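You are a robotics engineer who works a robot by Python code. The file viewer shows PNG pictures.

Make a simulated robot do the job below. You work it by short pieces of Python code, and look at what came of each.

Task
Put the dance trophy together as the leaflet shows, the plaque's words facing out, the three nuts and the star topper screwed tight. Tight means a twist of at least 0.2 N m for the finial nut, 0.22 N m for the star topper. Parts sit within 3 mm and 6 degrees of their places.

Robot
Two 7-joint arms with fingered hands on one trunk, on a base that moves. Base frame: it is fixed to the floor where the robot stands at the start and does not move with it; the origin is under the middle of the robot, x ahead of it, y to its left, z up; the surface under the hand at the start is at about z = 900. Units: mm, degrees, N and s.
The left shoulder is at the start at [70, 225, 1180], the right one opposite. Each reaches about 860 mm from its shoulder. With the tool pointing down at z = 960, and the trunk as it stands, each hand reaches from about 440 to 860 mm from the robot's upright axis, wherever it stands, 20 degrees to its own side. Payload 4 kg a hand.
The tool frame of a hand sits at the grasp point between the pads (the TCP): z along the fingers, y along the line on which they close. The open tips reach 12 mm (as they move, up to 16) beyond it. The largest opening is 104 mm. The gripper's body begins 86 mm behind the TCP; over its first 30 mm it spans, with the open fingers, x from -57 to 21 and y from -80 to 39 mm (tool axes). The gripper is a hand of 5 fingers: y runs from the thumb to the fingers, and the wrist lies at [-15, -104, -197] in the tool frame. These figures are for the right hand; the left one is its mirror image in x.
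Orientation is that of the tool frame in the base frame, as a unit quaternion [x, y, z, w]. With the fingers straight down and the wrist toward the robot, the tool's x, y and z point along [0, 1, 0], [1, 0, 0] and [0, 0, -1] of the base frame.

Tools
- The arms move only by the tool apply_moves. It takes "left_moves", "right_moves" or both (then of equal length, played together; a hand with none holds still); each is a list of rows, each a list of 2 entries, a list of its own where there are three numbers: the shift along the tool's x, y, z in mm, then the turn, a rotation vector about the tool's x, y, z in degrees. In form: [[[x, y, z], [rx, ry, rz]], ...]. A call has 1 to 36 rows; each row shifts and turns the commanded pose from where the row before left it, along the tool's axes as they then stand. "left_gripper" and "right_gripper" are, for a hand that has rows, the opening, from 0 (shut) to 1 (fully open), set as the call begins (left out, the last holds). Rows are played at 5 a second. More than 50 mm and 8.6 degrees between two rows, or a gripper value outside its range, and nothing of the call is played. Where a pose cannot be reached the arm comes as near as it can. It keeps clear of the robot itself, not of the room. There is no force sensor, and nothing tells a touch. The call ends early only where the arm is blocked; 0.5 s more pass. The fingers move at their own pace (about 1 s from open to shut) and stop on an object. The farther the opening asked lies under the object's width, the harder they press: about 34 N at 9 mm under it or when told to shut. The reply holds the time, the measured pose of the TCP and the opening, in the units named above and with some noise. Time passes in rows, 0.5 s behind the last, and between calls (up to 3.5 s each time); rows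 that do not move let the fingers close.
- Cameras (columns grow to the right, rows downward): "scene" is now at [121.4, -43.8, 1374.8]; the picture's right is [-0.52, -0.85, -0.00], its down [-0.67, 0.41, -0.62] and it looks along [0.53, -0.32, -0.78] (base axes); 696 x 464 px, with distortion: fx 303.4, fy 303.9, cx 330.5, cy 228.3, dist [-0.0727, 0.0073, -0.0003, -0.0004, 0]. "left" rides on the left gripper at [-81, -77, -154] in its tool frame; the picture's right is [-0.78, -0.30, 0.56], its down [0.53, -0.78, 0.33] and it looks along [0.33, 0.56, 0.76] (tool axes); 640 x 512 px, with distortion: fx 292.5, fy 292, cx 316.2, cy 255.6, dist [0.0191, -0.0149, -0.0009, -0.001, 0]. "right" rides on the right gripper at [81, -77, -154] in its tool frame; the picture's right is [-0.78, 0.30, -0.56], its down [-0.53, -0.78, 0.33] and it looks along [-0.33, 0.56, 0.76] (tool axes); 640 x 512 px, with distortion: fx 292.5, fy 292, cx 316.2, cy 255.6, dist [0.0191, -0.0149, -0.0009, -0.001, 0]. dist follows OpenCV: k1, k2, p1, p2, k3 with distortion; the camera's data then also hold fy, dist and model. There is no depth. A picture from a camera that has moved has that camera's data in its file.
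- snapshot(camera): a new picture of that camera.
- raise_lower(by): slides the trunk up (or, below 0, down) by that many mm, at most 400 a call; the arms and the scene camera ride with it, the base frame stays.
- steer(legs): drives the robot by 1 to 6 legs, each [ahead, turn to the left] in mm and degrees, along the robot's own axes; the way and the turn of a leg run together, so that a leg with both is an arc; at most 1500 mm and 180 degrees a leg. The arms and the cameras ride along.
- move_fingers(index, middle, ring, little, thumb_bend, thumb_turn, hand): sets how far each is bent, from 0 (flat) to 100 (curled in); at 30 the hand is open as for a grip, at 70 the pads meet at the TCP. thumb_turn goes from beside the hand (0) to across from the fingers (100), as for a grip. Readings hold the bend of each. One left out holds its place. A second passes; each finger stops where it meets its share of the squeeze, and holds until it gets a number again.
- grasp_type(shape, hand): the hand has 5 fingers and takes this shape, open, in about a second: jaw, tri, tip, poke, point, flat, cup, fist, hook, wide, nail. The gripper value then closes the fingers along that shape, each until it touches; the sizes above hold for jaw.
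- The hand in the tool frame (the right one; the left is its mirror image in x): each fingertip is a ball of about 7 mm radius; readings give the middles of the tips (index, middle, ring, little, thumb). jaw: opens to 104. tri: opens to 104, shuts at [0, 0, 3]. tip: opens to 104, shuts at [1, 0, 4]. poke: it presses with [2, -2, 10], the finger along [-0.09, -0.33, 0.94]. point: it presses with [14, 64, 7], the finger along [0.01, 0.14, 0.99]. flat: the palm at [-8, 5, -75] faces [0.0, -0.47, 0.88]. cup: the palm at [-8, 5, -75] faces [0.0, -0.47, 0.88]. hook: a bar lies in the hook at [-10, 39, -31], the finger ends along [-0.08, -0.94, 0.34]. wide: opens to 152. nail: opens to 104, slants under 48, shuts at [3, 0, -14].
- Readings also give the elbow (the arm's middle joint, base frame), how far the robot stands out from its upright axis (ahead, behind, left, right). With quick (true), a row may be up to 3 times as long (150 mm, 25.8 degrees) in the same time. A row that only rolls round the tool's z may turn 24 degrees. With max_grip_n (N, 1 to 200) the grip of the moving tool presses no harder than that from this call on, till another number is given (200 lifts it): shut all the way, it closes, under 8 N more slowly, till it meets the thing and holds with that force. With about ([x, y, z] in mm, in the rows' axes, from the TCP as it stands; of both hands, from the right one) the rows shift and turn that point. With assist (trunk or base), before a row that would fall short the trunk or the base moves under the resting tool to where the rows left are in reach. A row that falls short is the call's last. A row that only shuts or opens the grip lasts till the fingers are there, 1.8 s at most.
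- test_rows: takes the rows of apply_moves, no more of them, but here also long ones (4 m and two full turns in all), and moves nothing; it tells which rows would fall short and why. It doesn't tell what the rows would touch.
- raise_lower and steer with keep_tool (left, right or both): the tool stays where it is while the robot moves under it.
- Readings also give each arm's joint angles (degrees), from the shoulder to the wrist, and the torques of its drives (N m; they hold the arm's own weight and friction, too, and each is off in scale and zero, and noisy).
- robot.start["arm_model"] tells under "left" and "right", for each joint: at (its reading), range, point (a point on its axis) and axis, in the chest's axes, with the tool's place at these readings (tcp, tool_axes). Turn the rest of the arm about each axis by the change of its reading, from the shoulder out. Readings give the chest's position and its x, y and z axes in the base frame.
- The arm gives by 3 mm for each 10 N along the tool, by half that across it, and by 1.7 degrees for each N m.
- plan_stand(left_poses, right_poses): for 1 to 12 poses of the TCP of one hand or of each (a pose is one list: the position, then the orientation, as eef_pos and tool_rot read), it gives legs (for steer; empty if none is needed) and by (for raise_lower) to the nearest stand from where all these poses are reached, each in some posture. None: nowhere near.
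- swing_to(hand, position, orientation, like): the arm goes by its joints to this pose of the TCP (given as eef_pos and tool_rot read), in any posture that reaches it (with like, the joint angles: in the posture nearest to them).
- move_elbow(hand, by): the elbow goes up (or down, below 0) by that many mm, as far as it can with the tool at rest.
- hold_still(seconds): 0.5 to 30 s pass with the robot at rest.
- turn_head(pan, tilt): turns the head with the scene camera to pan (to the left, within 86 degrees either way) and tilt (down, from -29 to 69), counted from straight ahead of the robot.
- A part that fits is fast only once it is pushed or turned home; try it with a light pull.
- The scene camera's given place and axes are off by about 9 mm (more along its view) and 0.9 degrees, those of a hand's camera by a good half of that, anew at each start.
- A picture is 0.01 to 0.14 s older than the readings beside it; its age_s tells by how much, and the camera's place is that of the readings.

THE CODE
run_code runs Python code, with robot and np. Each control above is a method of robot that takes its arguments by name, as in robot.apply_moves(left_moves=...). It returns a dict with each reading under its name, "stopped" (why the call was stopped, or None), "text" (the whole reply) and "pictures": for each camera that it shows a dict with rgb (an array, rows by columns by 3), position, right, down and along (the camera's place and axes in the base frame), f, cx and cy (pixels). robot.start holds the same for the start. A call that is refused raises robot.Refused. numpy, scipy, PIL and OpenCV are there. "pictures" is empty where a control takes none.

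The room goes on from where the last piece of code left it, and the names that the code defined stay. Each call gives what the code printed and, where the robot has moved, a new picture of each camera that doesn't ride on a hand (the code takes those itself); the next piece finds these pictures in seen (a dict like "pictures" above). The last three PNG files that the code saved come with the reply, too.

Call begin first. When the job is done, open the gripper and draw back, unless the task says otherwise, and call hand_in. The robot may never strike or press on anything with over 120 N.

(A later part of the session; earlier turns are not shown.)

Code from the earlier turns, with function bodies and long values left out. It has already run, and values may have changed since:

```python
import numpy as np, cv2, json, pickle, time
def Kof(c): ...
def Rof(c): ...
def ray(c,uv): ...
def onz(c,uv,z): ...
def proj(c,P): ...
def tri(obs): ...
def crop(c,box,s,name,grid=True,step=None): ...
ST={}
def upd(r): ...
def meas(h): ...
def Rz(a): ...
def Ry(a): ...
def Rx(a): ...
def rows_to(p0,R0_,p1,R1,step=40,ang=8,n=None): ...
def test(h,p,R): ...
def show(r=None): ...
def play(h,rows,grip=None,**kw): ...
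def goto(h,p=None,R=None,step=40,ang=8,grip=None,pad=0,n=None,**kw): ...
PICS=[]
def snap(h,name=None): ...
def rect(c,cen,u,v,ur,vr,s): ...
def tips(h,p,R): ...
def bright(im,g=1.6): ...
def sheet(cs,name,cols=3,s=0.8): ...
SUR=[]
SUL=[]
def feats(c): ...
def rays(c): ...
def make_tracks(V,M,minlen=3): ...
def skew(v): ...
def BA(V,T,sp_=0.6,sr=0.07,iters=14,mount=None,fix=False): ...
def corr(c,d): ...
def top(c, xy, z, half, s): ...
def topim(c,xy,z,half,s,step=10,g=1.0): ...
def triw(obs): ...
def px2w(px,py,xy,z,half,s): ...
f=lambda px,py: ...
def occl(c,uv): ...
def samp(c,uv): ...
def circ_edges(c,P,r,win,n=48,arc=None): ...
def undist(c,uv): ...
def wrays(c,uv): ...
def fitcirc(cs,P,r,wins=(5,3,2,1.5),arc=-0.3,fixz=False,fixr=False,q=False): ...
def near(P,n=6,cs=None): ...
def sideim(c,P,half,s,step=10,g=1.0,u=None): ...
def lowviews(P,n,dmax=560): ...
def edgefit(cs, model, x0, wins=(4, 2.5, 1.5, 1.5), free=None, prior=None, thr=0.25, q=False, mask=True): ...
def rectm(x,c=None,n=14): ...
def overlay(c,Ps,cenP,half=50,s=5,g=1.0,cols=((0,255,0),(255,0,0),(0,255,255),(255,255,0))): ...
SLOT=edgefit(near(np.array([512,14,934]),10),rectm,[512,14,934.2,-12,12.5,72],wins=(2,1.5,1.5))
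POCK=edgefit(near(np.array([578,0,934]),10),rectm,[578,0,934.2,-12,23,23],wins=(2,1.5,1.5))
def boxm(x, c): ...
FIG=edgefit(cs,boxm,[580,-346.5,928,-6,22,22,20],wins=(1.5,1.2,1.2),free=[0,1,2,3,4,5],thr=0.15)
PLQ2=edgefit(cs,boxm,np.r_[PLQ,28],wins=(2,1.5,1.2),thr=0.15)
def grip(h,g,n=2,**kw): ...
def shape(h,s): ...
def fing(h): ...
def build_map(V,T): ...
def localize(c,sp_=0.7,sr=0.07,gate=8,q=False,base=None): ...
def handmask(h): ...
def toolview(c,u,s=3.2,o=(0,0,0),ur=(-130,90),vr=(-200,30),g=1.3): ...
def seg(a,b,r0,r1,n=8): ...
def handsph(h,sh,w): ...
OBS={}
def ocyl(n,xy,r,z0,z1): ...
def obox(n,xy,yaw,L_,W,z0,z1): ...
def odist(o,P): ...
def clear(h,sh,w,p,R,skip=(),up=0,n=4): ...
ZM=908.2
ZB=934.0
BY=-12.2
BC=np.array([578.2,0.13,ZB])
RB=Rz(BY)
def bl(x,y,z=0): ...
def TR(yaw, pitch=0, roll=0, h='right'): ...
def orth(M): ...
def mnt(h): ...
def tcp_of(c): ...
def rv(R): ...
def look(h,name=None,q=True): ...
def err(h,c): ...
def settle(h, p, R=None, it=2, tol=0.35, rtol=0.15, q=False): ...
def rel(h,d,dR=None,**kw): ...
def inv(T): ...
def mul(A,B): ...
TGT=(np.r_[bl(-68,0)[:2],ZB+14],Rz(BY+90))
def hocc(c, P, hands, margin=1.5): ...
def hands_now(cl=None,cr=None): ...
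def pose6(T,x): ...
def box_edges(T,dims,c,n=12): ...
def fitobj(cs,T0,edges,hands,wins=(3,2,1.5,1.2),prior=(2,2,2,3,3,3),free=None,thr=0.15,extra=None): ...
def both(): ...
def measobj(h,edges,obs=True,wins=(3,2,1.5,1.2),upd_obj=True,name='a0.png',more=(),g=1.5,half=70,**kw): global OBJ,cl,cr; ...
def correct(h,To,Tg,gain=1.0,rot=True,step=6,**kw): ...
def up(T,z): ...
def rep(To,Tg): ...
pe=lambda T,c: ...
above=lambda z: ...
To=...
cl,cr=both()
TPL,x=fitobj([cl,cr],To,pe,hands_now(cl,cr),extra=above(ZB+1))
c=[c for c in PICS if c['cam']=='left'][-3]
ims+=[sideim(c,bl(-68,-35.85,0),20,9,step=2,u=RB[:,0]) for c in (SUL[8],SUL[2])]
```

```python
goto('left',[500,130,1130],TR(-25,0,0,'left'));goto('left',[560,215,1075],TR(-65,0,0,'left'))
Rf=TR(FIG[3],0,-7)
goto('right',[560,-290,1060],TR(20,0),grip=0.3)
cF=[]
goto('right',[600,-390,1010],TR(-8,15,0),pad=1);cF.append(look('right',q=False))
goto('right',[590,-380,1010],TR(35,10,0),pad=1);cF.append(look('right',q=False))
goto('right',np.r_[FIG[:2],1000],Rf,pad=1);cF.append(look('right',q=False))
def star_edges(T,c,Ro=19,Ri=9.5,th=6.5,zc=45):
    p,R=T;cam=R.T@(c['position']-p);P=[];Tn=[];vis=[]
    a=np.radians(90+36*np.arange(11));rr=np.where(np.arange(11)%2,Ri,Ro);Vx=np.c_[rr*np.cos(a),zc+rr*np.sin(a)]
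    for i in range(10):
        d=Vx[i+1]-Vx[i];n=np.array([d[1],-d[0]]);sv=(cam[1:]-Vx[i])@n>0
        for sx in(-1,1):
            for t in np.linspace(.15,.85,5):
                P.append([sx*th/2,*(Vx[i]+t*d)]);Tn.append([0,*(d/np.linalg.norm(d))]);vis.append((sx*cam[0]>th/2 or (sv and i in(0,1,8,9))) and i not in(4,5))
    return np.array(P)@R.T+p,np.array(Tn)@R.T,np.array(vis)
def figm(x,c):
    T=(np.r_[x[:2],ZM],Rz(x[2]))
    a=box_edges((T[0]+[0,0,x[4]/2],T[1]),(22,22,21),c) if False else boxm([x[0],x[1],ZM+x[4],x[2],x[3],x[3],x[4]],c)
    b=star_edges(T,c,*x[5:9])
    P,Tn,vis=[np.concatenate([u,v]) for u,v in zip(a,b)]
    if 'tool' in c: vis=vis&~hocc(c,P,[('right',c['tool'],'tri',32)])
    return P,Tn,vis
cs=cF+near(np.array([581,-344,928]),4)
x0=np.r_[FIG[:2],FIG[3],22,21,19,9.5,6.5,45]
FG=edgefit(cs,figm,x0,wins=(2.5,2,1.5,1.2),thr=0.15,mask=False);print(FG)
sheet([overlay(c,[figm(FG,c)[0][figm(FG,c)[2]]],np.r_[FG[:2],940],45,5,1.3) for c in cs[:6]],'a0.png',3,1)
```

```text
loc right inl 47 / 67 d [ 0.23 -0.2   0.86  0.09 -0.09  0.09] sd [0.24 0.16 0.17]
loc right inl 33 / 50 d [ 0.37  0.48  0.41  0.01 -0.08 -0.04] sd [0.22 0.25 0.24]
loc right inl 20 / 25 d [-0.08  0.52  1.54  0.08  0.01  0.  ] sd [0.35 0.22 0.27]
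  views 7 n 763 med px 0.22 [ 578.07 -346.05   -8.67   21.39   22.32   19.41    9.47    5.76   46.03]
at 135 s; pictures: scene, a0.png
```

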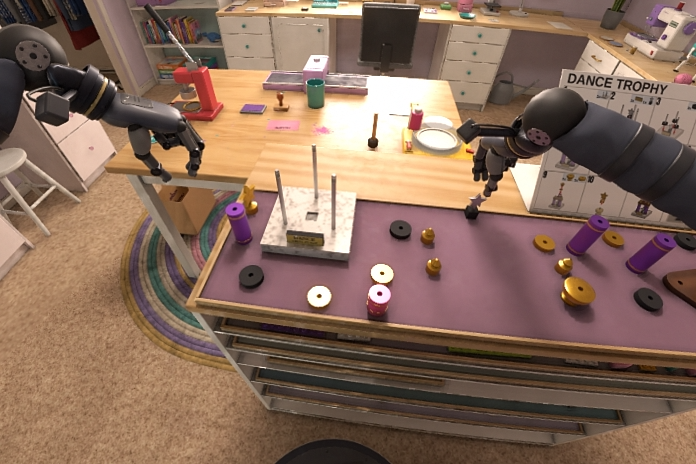

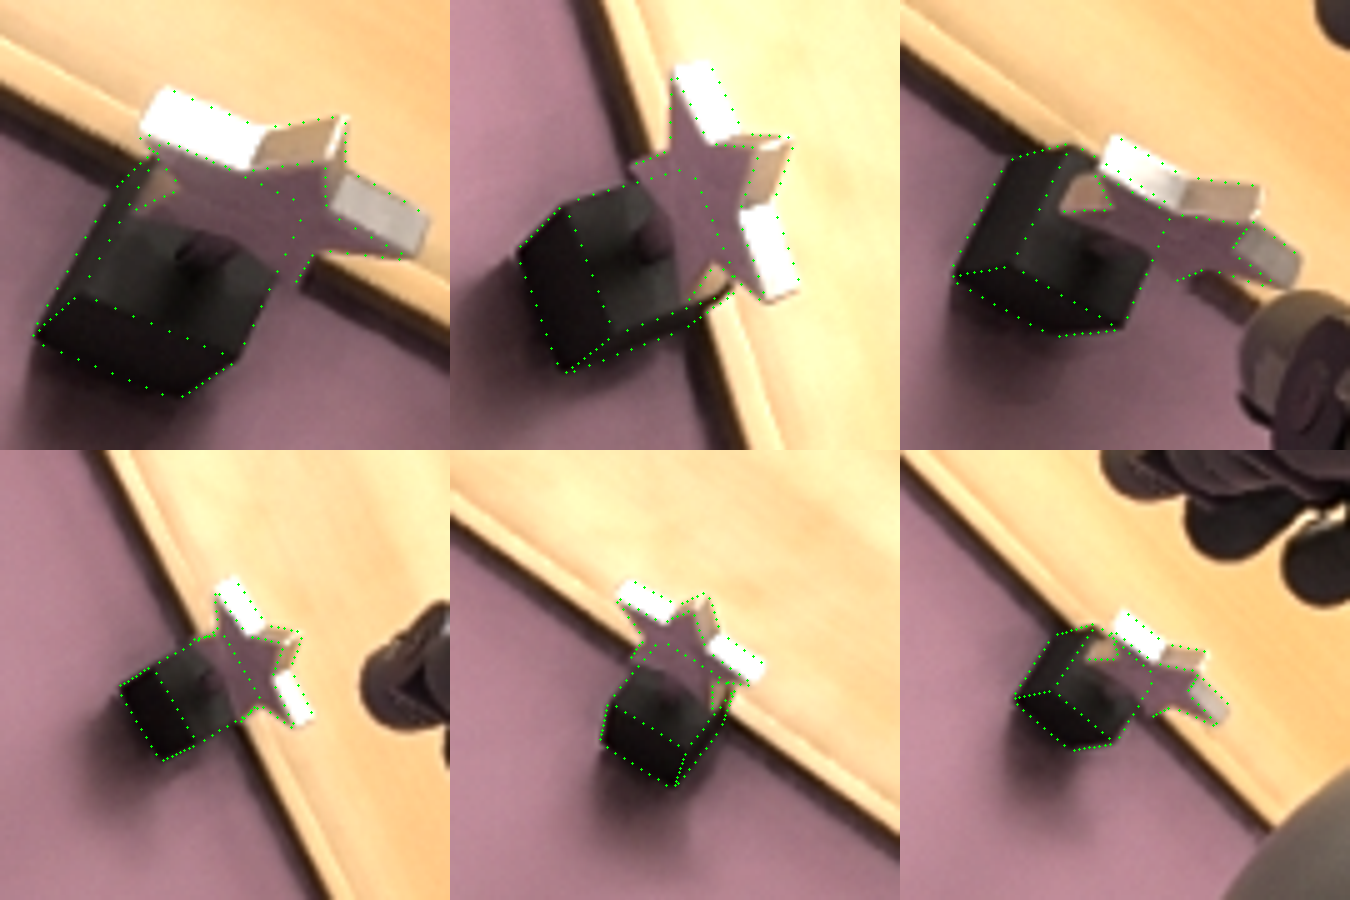

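```python
def fig_edges(T,c):
    a=box_edges((T[0]+T[1][:,2]*FG[4]/2,T[1]),(FG[3],FG[3],FG[4]),c);b=star_edges(T,c,*FG[5:9])
    P,Tn,vis=[np.concatenate([u,v]) for u,v in zip(a,b)]
    # block edges hidden behind the star
    l=(a[0]-T[0])@T[1];cam=T[1].T@(c['position']-T[0]);t=(0-l[:,0])/(cam[0]-l[:,0]);q=l+t[:,None]*(cam-l)
    hid=(t>-0.02)&(np.hypot(q[:,1],q[:,2]-FG[8])<19)
    vis[:len(l)]&=~hid
    return P,Tn,vis
TF=(np.r_[FG[:2],ZM],Rz(FG[2]));Rf=TR(FG[2],0,-7)
pf=np.r_[FG[:2],955.5]-Rf@[0,-0.3,3.5]
goto('right',pf+[0,0,32],Rf,pad=1);settle('right',pf+[0,0,32],Rf,it=1)
rel('right',[0,0,-32],step=8,pad=1);c=settle('right',pf,None,it=1,tol=0.6)
grip('right',0.12,2);grip('right',0,5,max_grip_n=10);fing('right')
c=look('right');OBJ=mul(inv(c['tool']),TF)
rel('right',[0,0,16],step=8,pad=1)
To=measobj('right',fig_edges,obs=False,half=50);fing('right')
```

```text
settle [ 0.05 -0.54  0.93] [-0.04 -0.15 -0.07]
  settle [ 0.21 -0.59  1.17] [ 0.02 -0.17 -0.11]
  settle [-0.38 -0.9  -0.36] [0. 0. 0.]
  settle [ 0.   -0.23  0.09] [0. 0. 0.]
tri w 8.3 [69.0, 69.0, 100.0, 100.0, 68.0, 100.0] [[7.6, 10.3, 4.2], [-9.1, 10.4, 3.2], [-26.8, -3.7, -65.2], [-37.5, -5.5, -69.3], [1.1, -8.2, 2.4]]
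  views 1 n 100 med px 0.13 sd [0.2  0.39 0.78 0.31 0.22 0.37]
  in-hand change [-1.77 -0.59  0.58  0.43  3.48  0.19]
tri w 8.2 [69.0, 69.0, 100.0, 100.0, 68.0, 100.0] [[7.6, 10.3, 4.2], [-9.1, 10.4, 3.2], [-26.8, -3.7, -65.2], [-37.5, -5.5, -69.3], [1.1, -8.2, 2.4]]
at 142 s; pictures: scene, a0.png
```

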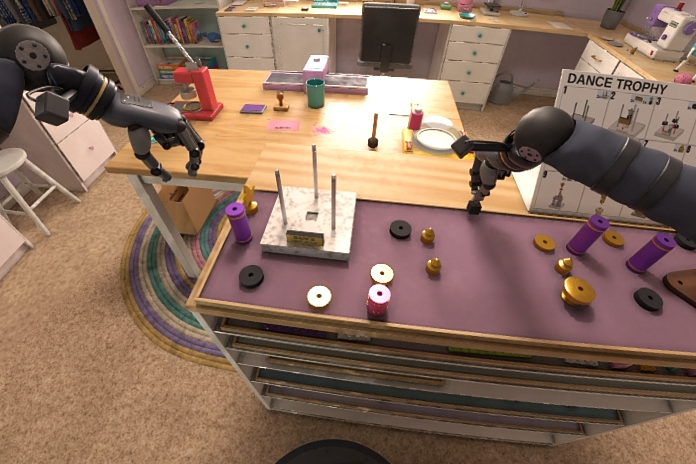

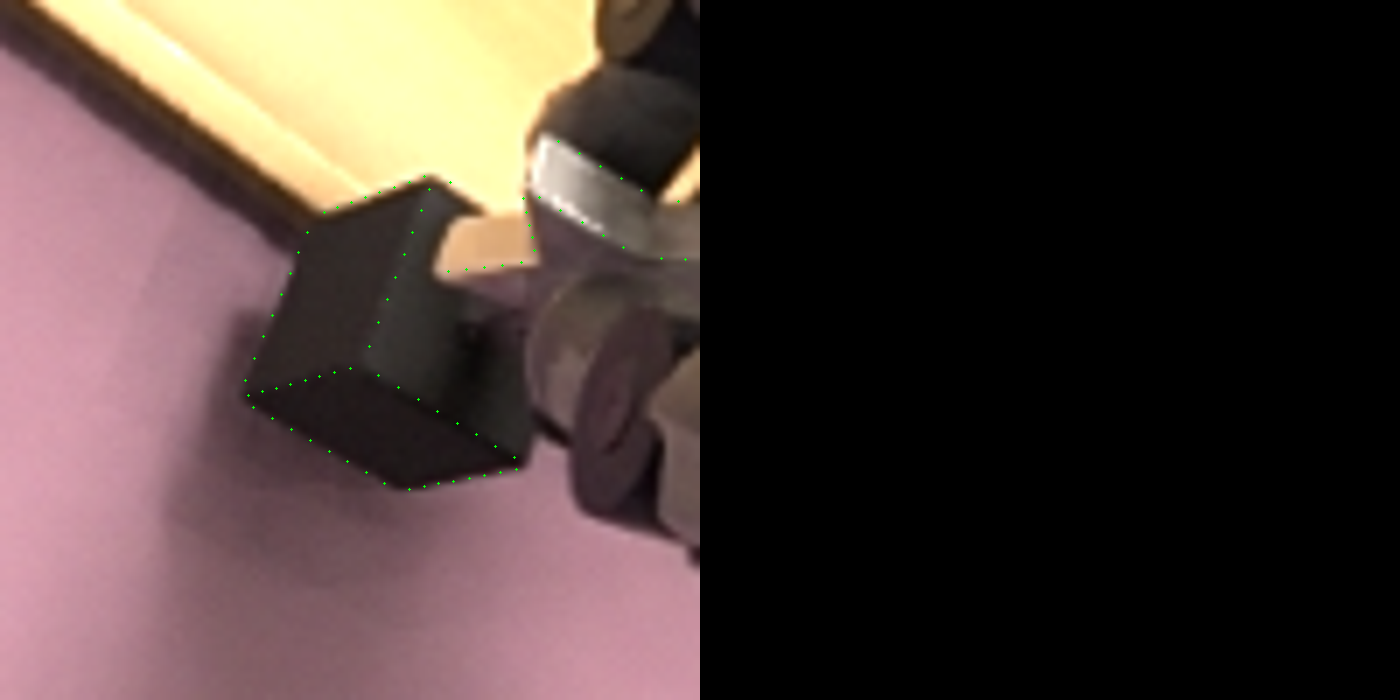

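```python
del OBS['fig'],OBS['figstar']
TGT=(BC.copy(),RB.copy());Tt=mul(TGT,inv(OBJ));print(Tt)
print(clear('right','tri',8,Tt[0]-[0,0,8],Tt[1],skip=('base','mat'),up=120,n=4))
print(clear('right','tri',15,Tt[0]-[0,0,8],Tt[1],skip=('base','mat'),up=120,n=4))
rel('right',[0,0,170],step=30)
goto('right',Tt[0]+[0,0,160],Tt[1],step=35);goto('right',Tt[0]+[0,0,95],step=15,pad=1)
To=measobj('right',fig_edges,half=50);rep(To,TGT);sheet([cl,cr],'a1.png',2,1)
```

```text
(array([576.51,   1.47, 984.47]), array([[ 0.22,  0.98,  0.03],
       [ 0.97, -0.21, -0.13],
       [-0.12,  0.06, -0.99]]))
[(8.4, 'rodR', 'palm', 0), (10.3, 'rodB', 'mid', 60), (11.2, 'rodL', 'palm', 0), (39.3, 'plq', 'thumb', 0)]
[(8.2, 'rodB', 'mid', 0), (8.4, 'rodR', 'palm', 0), (11.2, 'rodL', 'palm', 0), (37.1, 'plq', 'thumb', 0)]
  views 2 n 184 med px 0.21 sd [0.14 0.23 0.31 0.23 0.16 0.34]
  in-hand change [-2.3  -0.44 -1.46  1.01  3.24  1.4 ]
obj err [-2.19  0.44 93.39] rot [1.12 3.27 1.65]
at 148 s; pictures: scene, a0.png, a1.png
```

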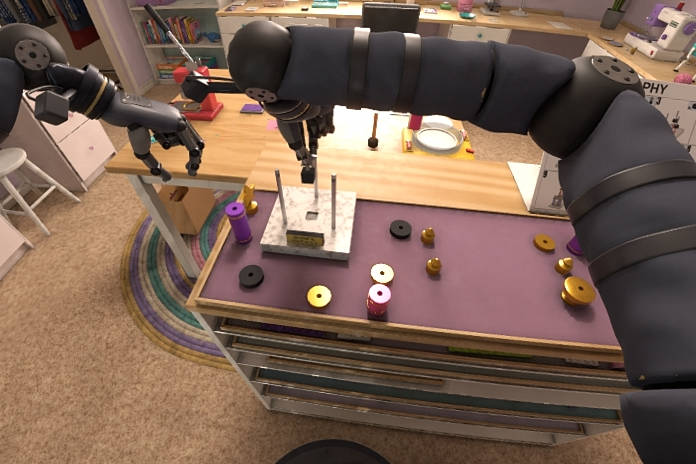

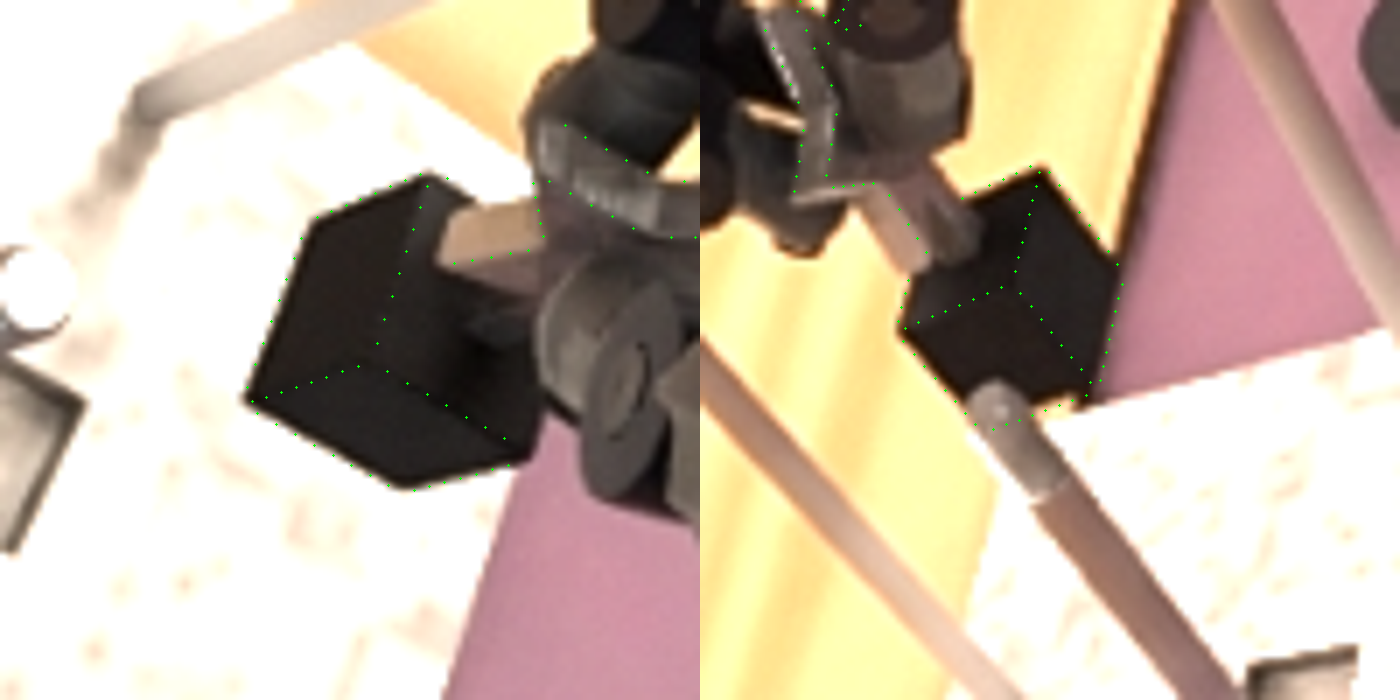

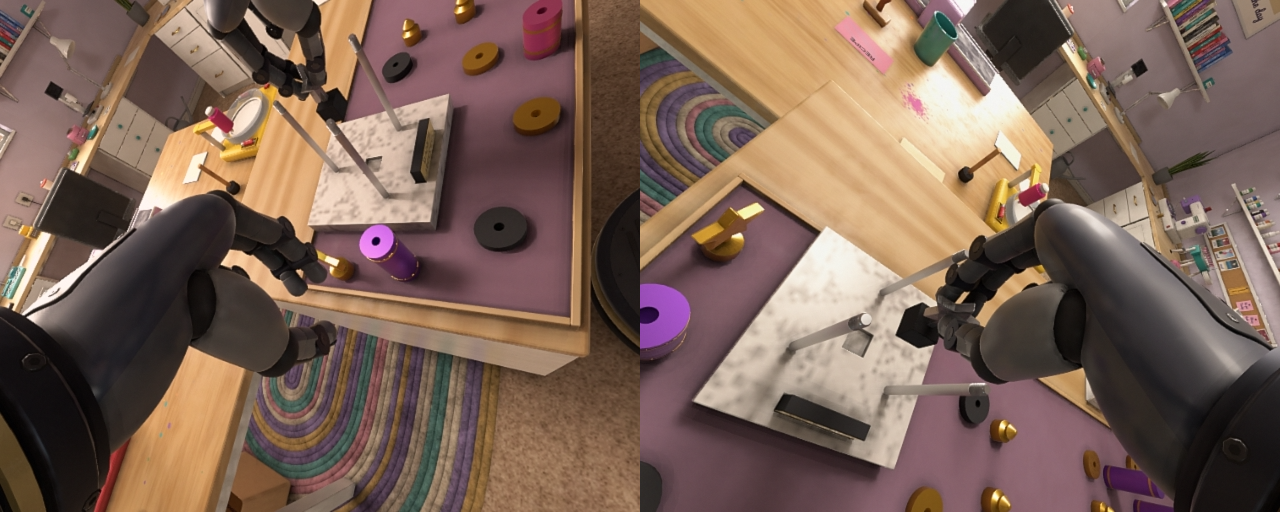

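```python
fing('right')
for i in range(2):
    upd(robot.hold_still(seconds=1.5))
    To=measobj('right',fig_edges,half=50);rep(To,TGT);fing('right')
Tt=mul(TGT,inv(OBJ));print(Tt)
print(clear('right','tri',15,Tt[0]-[0,0,8],Tt[1],skip=('base','mat'),up=120,n=4))
```

```text
tri w 7.3 [68.0, 69.0, 100.0, 100.0, 67.0, 100.0] [[9.3, 8.6, 4.2], [-9.1, 10.4, 3.2], [-26.8, -3.7, -65.2], [-37.5, -5.5, -69.3], [1.1, -8.2, 2.4]]
  views 2 n 179 med px 0.24 sd [0.17 0.26 0.26 0.24 0.17 0.42]
  in-hand change [ 1.45  0.03 -0.41 -0.51 -1.71 -1.1 ]
obj err [-0.69  0.56 93.11] rot [0.59 1.58 0.56]
tri w 6.7 [68.0, 69.0, 100.0, 100.0, 68.0, 100.0] [[9.3, 8.6, 4.2], [-9.3, 9.2, 2.8], [-26.8, -3.7, -65.2], [-37.5, -5.5, -69.3], [0.8, -8.2, 2.0]]
  views 2 n 177 med px 0.21 sd [0.13 0.24 0.28 0.23 0.15 0.39]
  in-hand change [-0.22  0.42 -0.1   0.9   0.41  0.93]
obj err [-0.89  0.9  93.02] rot [1.5 2.  1.5]
tri w 6.3 [69.0, 69.0, 100.0, 100.0, 68.0, 100.0] [[9.3, 8.6, 4.2], [-8.7, 10.4, 2.9], [-26.8, -3.7, -65.2], [-37.5, -5.5, -69.3], [0.1, -7.2, 1.8]]
(array([575.85,   2.77, 986.33]), array([[ 0.24,  0.97,  0.06],
       [ 0.96, -0.23, -0.15],
       [-0.14,  0.1 , -0.99]]))
[(8.2, 'rodL', 'palm', 0), (10.0, 'rodR', 'palm', 0), (10.3, 'rodB', 'mid', 50), (36.7, 'plq', 'thumb', 0)]
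at 151 s; pictures: scene, a0.png
```

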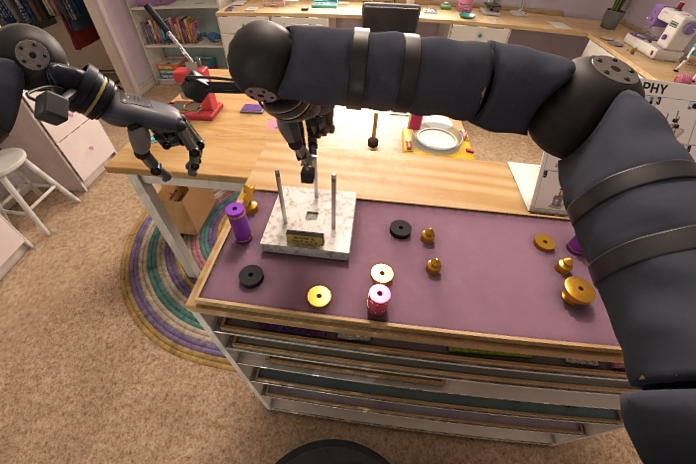

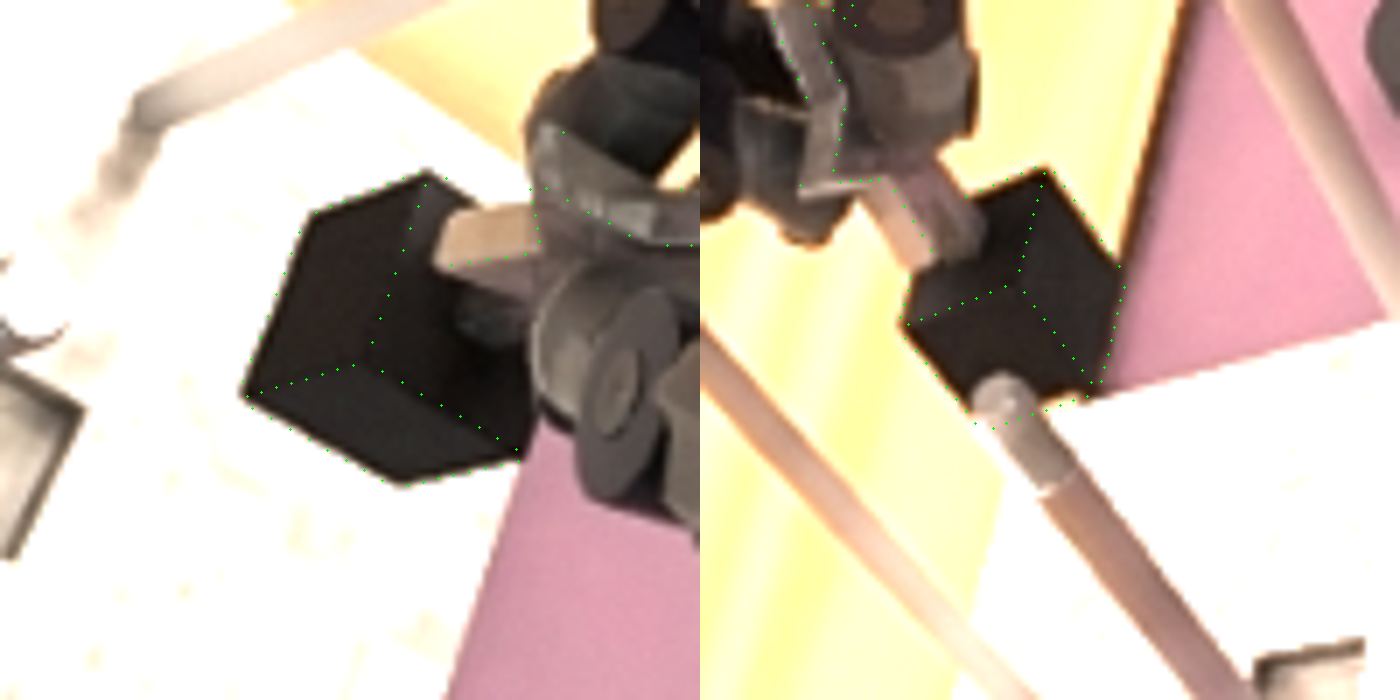

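```python
correct('right',To,up(TGT,80));rel('right',[0,0,-50],step=10,pad=1)
To=measobj('right',fig_edges,half=50,more=[rectm(POCK)[0]]);rep(To,TGT);fing('right');print(err('right',cr))
correct('right',To,up(TGT,12))
To=measobj('right',fig_edges,half=50,more=[rectm(POCK)[0]]);rep(To,TGT);fing('right');print(err('right',cr))
print(clear('right','tri',8,*cr['tool'],skip=('base','mat'),n=3))
sheet([cl,cr],'a1.png',2,1)
```

```text
views 2 n 151 med px 0.28 sd [0.27 0.52 0.85 0.4  0.23 0.49]
  in-hand change [-0.58  1.59  2.25 -0.43 -0.43  0.6 ]
obj err [-1.2   1.91 30.49] rot [-0.46 -0.62  0.38]
tri w 6.3 [69.0, 69.0, 100.0, 100.0, 68.0, 100.0] [[9.3, 8.6, 4.2], [-8.7, 10.4, 2.9], [-26.8, -3.7, -65.2], [-37.5, -5.5, -69.3], [0.1, -7.2, 1.8]]
(array([-0.54,  1.14, -1.8 ]), array([ 0.06, -0.12,  0.04]))
  views 2 n 134 med px 0.22 sd [0.26 0.57 0.92 0.38 0.24 0.46]
  in-hand change [ 0.4  -1.24 -0.62 -0.82 -0.2  -3.13]
obj err [ 0.69 -0.64 11.6 ] rot [-0.77 -0.31 -3.22]
tri w 6.9 [68.0, 69.0, 100.0, 100.0, 68.0, 100.0] [[9.3, 8.6, 4.2], [-9.1, 9.4, 3.5], [-26.8, -3.7, -65.2], [-37.5, -5.5, -69.3], [1.1, -7.6, 2.5]]
(array([-0.36,  1.71, -1.57]), array([ 0.12, -0.23, -0.05]))
[(11.1, 'rodB', 'mid', 0), (14.2, 'rodR', 'little', 0), (15.0, 'rodL', 'thumb', 0)]
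at 156 s; pictures: scene, a0.png, a1.png
```

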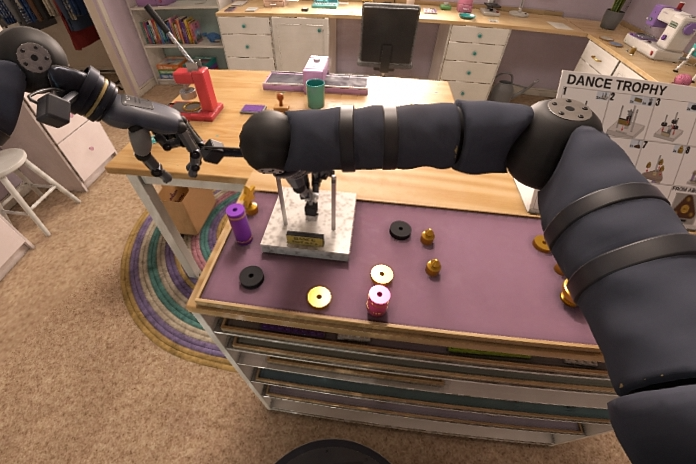

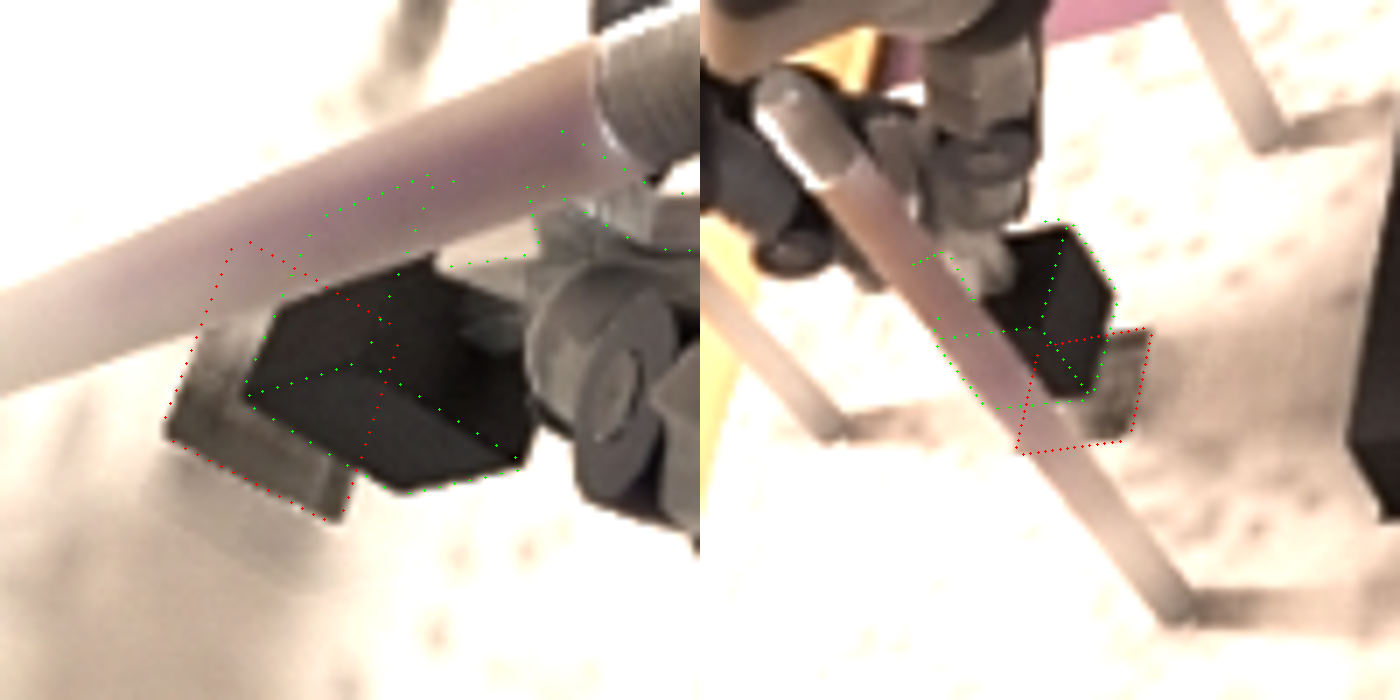

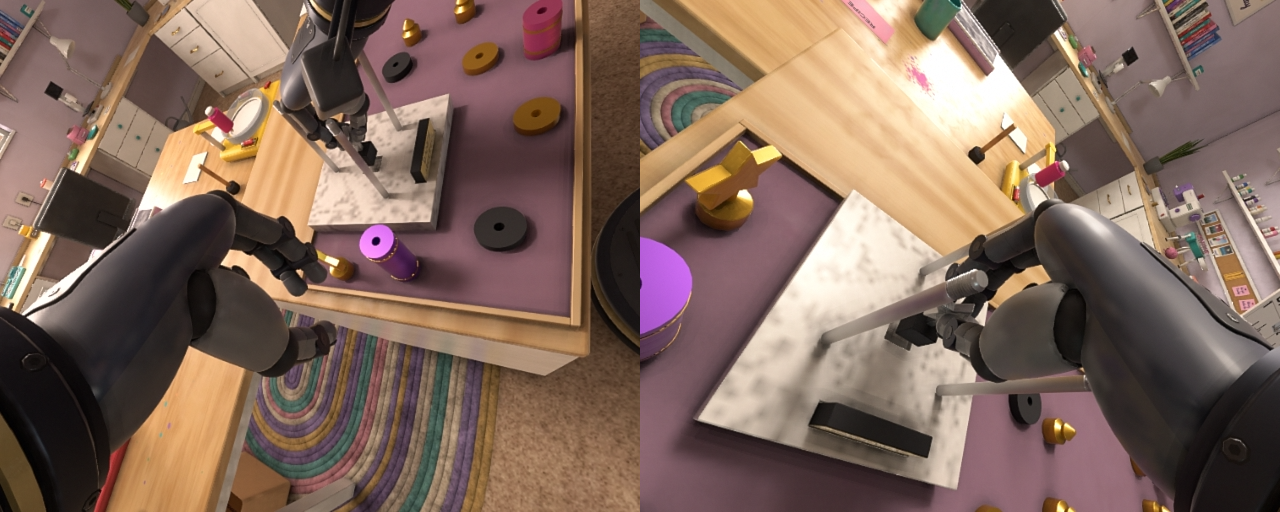

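```python
def obsocc(c,P,names,margin=1.0):
    o=np.zeros(len(P),bool);D=c['position']-P;Ln=np.linalg.norm(D,axis=1);D=D/Ln[:,None];t=np.arange(2,260,1.5)
    Q=(P[:,None,:]+D[:,None,:]*t[None,:,None]).reshape(-1,3)
    for n in names:
        if n in OBS: o|=((odist(OBS[n],Q).reshape(len(P),-1)<margin)&(t[None]<Ln[:,None])).any(1)
    return o
def measobj(h,edges,obs=True,scene=False,wins=(3,2,1.5,1.2),upd_obj=True,name='a0.png',more=(),g=1.5,half=70,occ=('rodL','rodR','rodB'),zmin=0,**kw):
    global OBJ,cl,cr,csn
    cl,cr=both();ch=cl if h=='left' else cr;cs=[ch]+([cr if h=='left' else cl] if obs else [])
    if scene: csn=look('scene');cs.append(csn)
    To,x=fitobj(cs,mul(ch['tool'],OBJ),edges,hands_now(cl,cr),wins=wins,extra=lambda c,P:~obsocc(c,P,occ)&(P[:,2]>zmin),**kw)
    print('  in-hand change',x)
    if upd_obj: OBJ=mul(inv(ch['tool']),To)
    if name:
        hs=[int(half*min(1,230/np.linalg.norm(To[0]-c['position']))) for c in cs];W=700 if len(cs)<3 else 500
        sheet([overlay(c,[P]+list(more),To[0],hf,W/2/hf,g) for c,P,hf in zip(cs,fitobj.pts,hs)],name,len(cs),1)
    return To
Ro=TR(-65,0,0,'left');test('left',[665,205,1040],Ro);print(clear('left','tri',24,np.array([665,205,1040.]),Ro))
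goto('left',[665,205,1040],Ro,pad=1)
To=measobj('right',fig_edges,scene=True,half=50,more=[rectm(POCK)[0]],g=1.1);rep(To,TGT);print(cl['position'])
```

```text
every row is in reach
left fingertips at the last pose, as now bent (base frame): [[665.0, 185.0, 1037.0], [682.0, 192.0, 1037.0], [685.0, 223.0, 1096.0], [695.0, 229.0, 1103.0], [657.0, 225.0, 1038.0]]
[(55.2, 'topper', 'index', 0), (107.0, 'purp1', 'index', 0), (120.8, 'mat', 'mid', 0), (144.5, 'base', 'index', 0)]
  views 3 n 224 med px 0.22 sd [0.1  0.18 0.19 0.3  0.13 0.38]
  in-hand change [-0.85  0.57  1.04 -0.46  0.32  1.17]
obj err [ 0.24 -0.38 12.57] rot [-1.23 -0.05 -2.05]
[ 557.36  247.2  1194.5 ]
at 157 s; pictures: scene, a0.png
```

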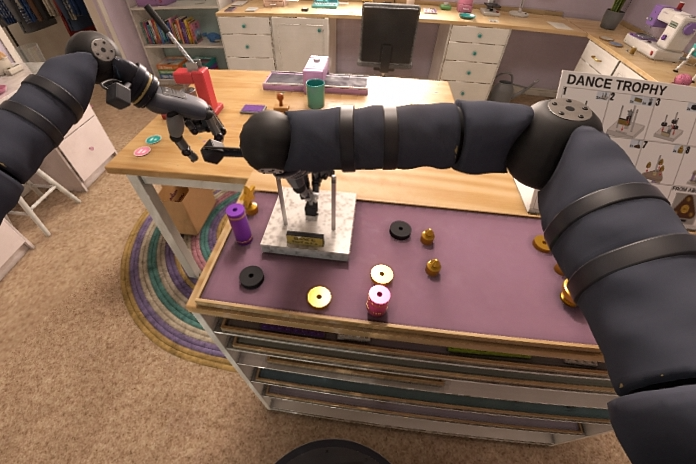

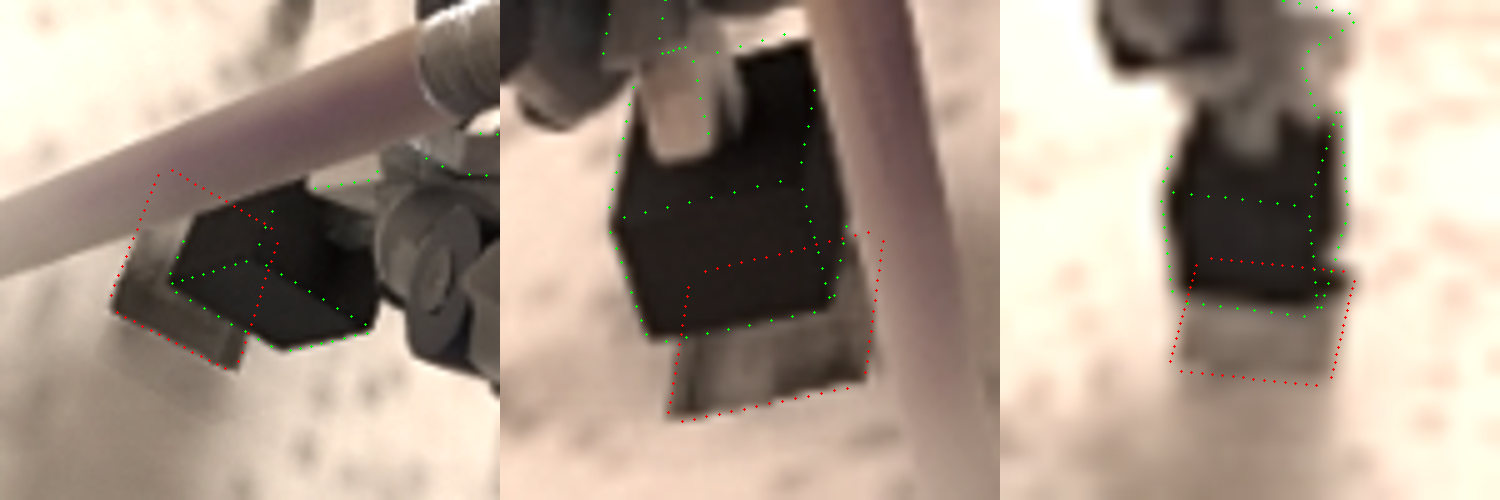

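```python
Tg=(TGT[0]+[0,0,2],Rx(-0.5)@Rz(-0.3)@TGT[1])
correct('right',To,Tg,step=4)
To=measobj('right',fig_edges,half=45,more=[rectm(POCK)[0]],g=1.1);rep(To,TGT);print(err('right',cr));fing('right')
```

```text
views 2 n 161 med px 0.3 sd [0.13 0.33 0.3  0.37 0.16 0.41]
  in-hand change [-0.19  0.71  0.33  0.41  0.07 -0.98]
obj err [ 0.39 -0.22  3.35] rot [-0.42  0.36 -1.58]
(array([ 0.81,  0.79, -0.61]), array([-0.21,  0.02, -0.35]))
tri w 7.5 [69.0, 69.0, 100.0, 100.0, 67.0, 100.0] [[9.3, 8.6, 4.2], [-9.1, 9.4, 3.5], [-26.8, -3.7, -65.2], [-37.5, -5.5, -69.3], [-0.1, -8.3, 1.8]]
at 158 s; pictures: scene, a0.png
```

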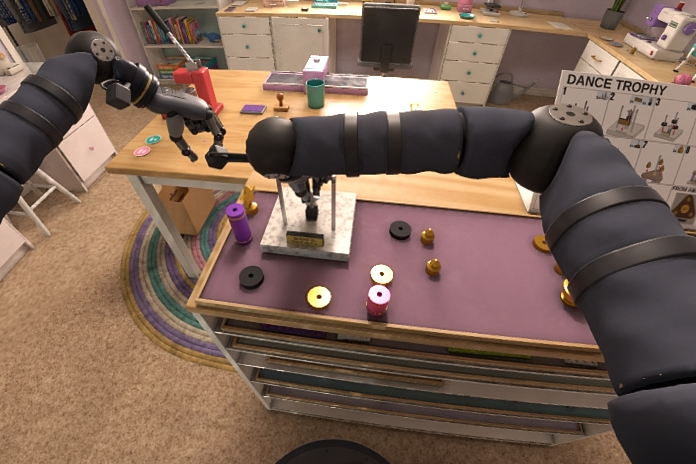

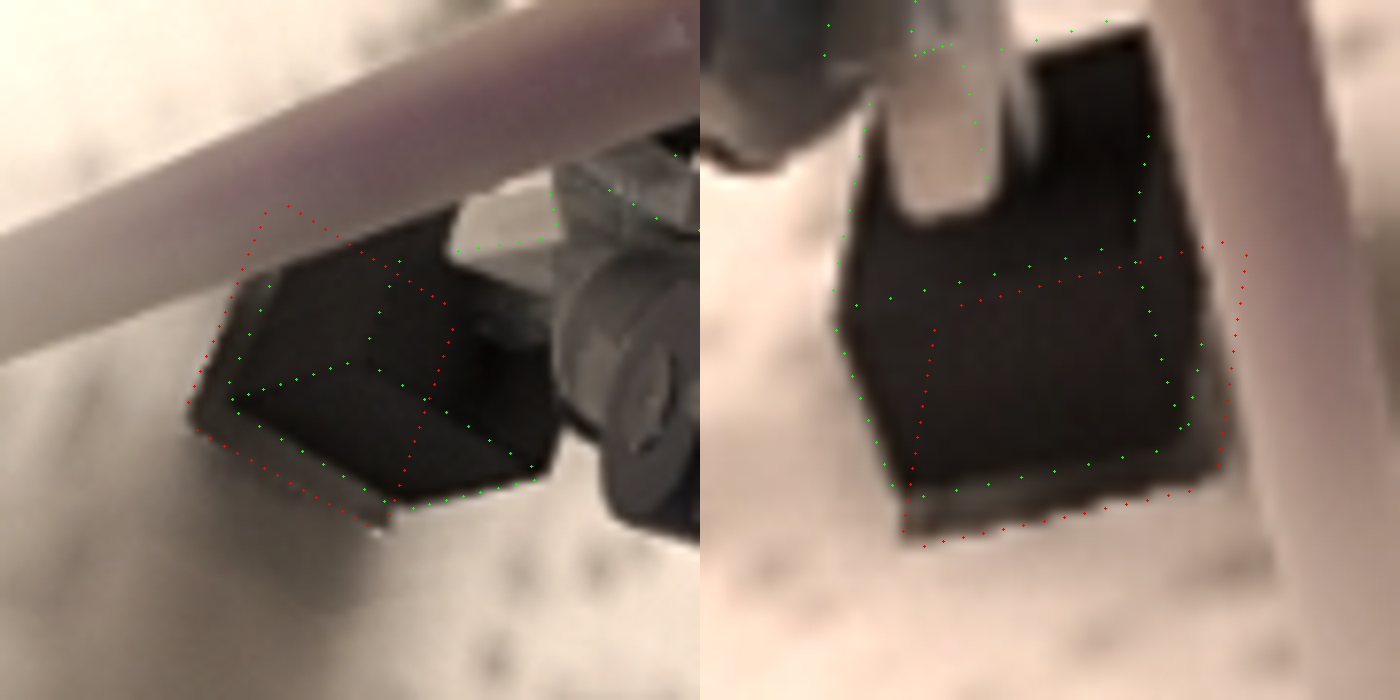

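```python
correct('right',To,(To[0]+[-0.3,0.2,-1.5],Rz(1.0)@To[1]),step=4)
for i in range(3):
    rel('right',[0,0,-3.2],step=1.1,pad=1)
    To=measobj('right',fig_edges,half=45,more=[rectm(POCK)[0]],g=1.1,zmin=ZB+1);rep(To,TGT);e=err('right',cr);print(e)
    if e[0][2]>2.5 or np.abs(rv(To[1]@TGT[1].T)).max()>4:break
fing('right')
```

```text
views 2 n 140 med px 0.23 sd [0.16 0.32 0.27 0.34 0.19 0.46]
  in-hand change [-0.48  1.36 -0.37  2.24  0.74  0.45]
obj err [-0.62  1.   -2.89] rot [1.85 1.08 0.11]
(array([ 0.53,  0.43, -1.78]), array([-0.18, -0.01, -0.13]))
  views 2 n 138 med px 0.27 sd [0.2  0.37 0.28 0.37 0.23 0.46]
  in-hand change [ 0.2   0.39  0.26  0.56 -0.39  0.74]
obj err [-0.49  1.41 -5.17] rot [2.38 0.73 0.88]
(array([ 0.49,  0.46, -1.13]), array([-0.19,  0.01, -0.1 ]))
  views 2 n 142 med px 0.28 sd [0.16 0.36 0.34 0.34 0.22 0.44]
  in-hand change [-0.21 -0.78  0.25 -0.73  0.25 -0.81]
obj err [-0.32  0.97 -5.71] rot [1.7  0.8  0.09]
(array([0.71, 0.78, 1.29]), array([-0.15, -0.16, -0.08]))
tri w 7.9 [69.0, 69.0, 100.0, 100.0, 67.0, 100.0] [[7.2, 9.8, 4.1], [-9.1, 9.4, 3.5], [-26.8, -3.7, -65.2], [-37.5, -5.5, -69.3], [-0.1, -8.3, 1.8]]
at 161 s; pictures: scene, a0.png
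```

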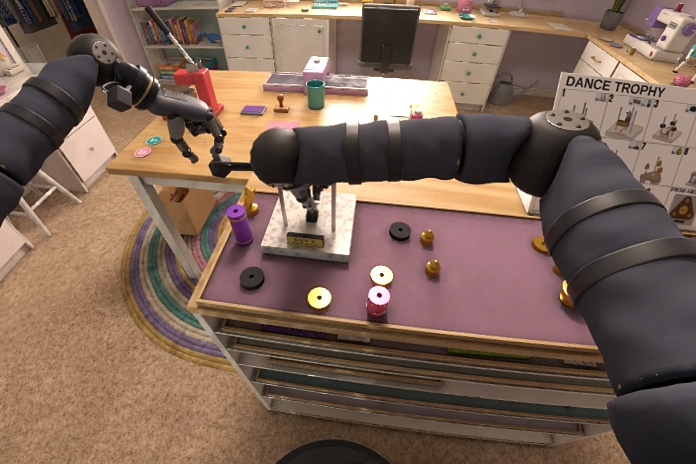

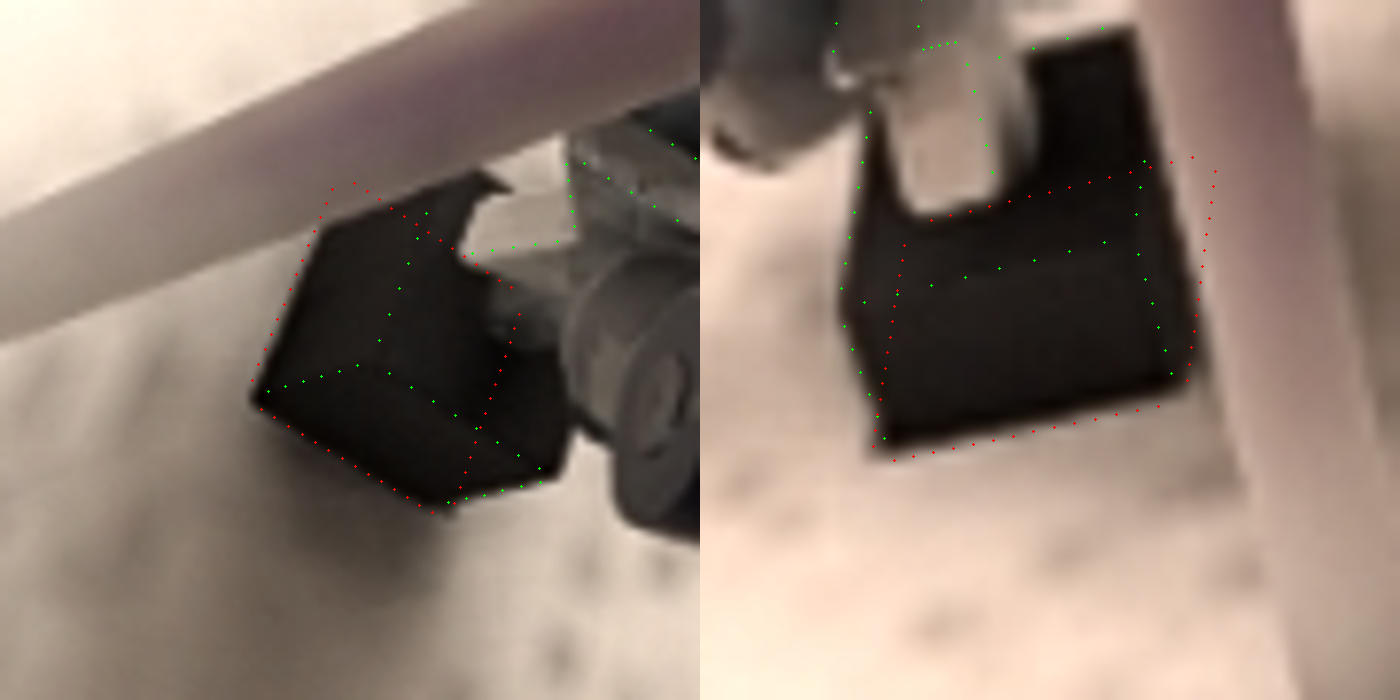

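```python
rel('right',[0,0,1.5],pad=1)
grip('right',0.15,4);fing('right')
rel('right',[0,0,30],step=8);rel('right',[0,0,120],step=20,pad=1)
goto('right',[560,-130,1130],TR(25,5));goto('right',[590,-110,1080],TR(25,5),pad=1)
cl,cr=both()
TFG,x=fitobj([cl,cr],(TGT[0]-[0,0,6],TGT[1]),fig_edges,hands_now(cl,cr),extra=lambda c,P:~obsocc(c,P,('rodL','rodR','rodB'))&(P[:,2]>ZB+1));rep(TFG,TGT)
ims=[overlay(c,[P,rectm(POCK)[0]],TFG[0]+[0,0,25],45,5) for c,P in zip([cl,cr],fitobj.pts)]
sheet(ims,'a0.png',2,1)
ims=[sideim(c,bl(0,11.8,0),20,9,step=2,u=RB[:,0]) for c in (SUR[14],SUR[8])]
ims+=[sideim(c,bl(0,-11.8,0),20,9,step=2,u=RB[:,0]) for c in (SUL[8],SUL[2])]
sheet(ims,'a1.png',4,1)
obox('fig',BC,BY,22,22,ZB,951);obox('figstar',BC,BY,6,37,951,994)
```

```text
tri w 15.2 [64.0, 64.0, 96.0, 97.0, 64.0, 100.0] [[7.2, 15.4, 4.6], [-9.2, 14.9, 3.9], [-24.6, -7.1, -55.4], [-36.7, -8.1, -62.5], [-0.2, -16.3, 3.4]]
  views 2 n 163 med px 0.26 sd [0.17 0.23 0.17 0.3  0.21 0.42]
obj err [ 0.16 -0.29 -6.38] rot [0.61 0.08 0.62]
at 169 s; pictures: scene, a0.png, a1.png
```

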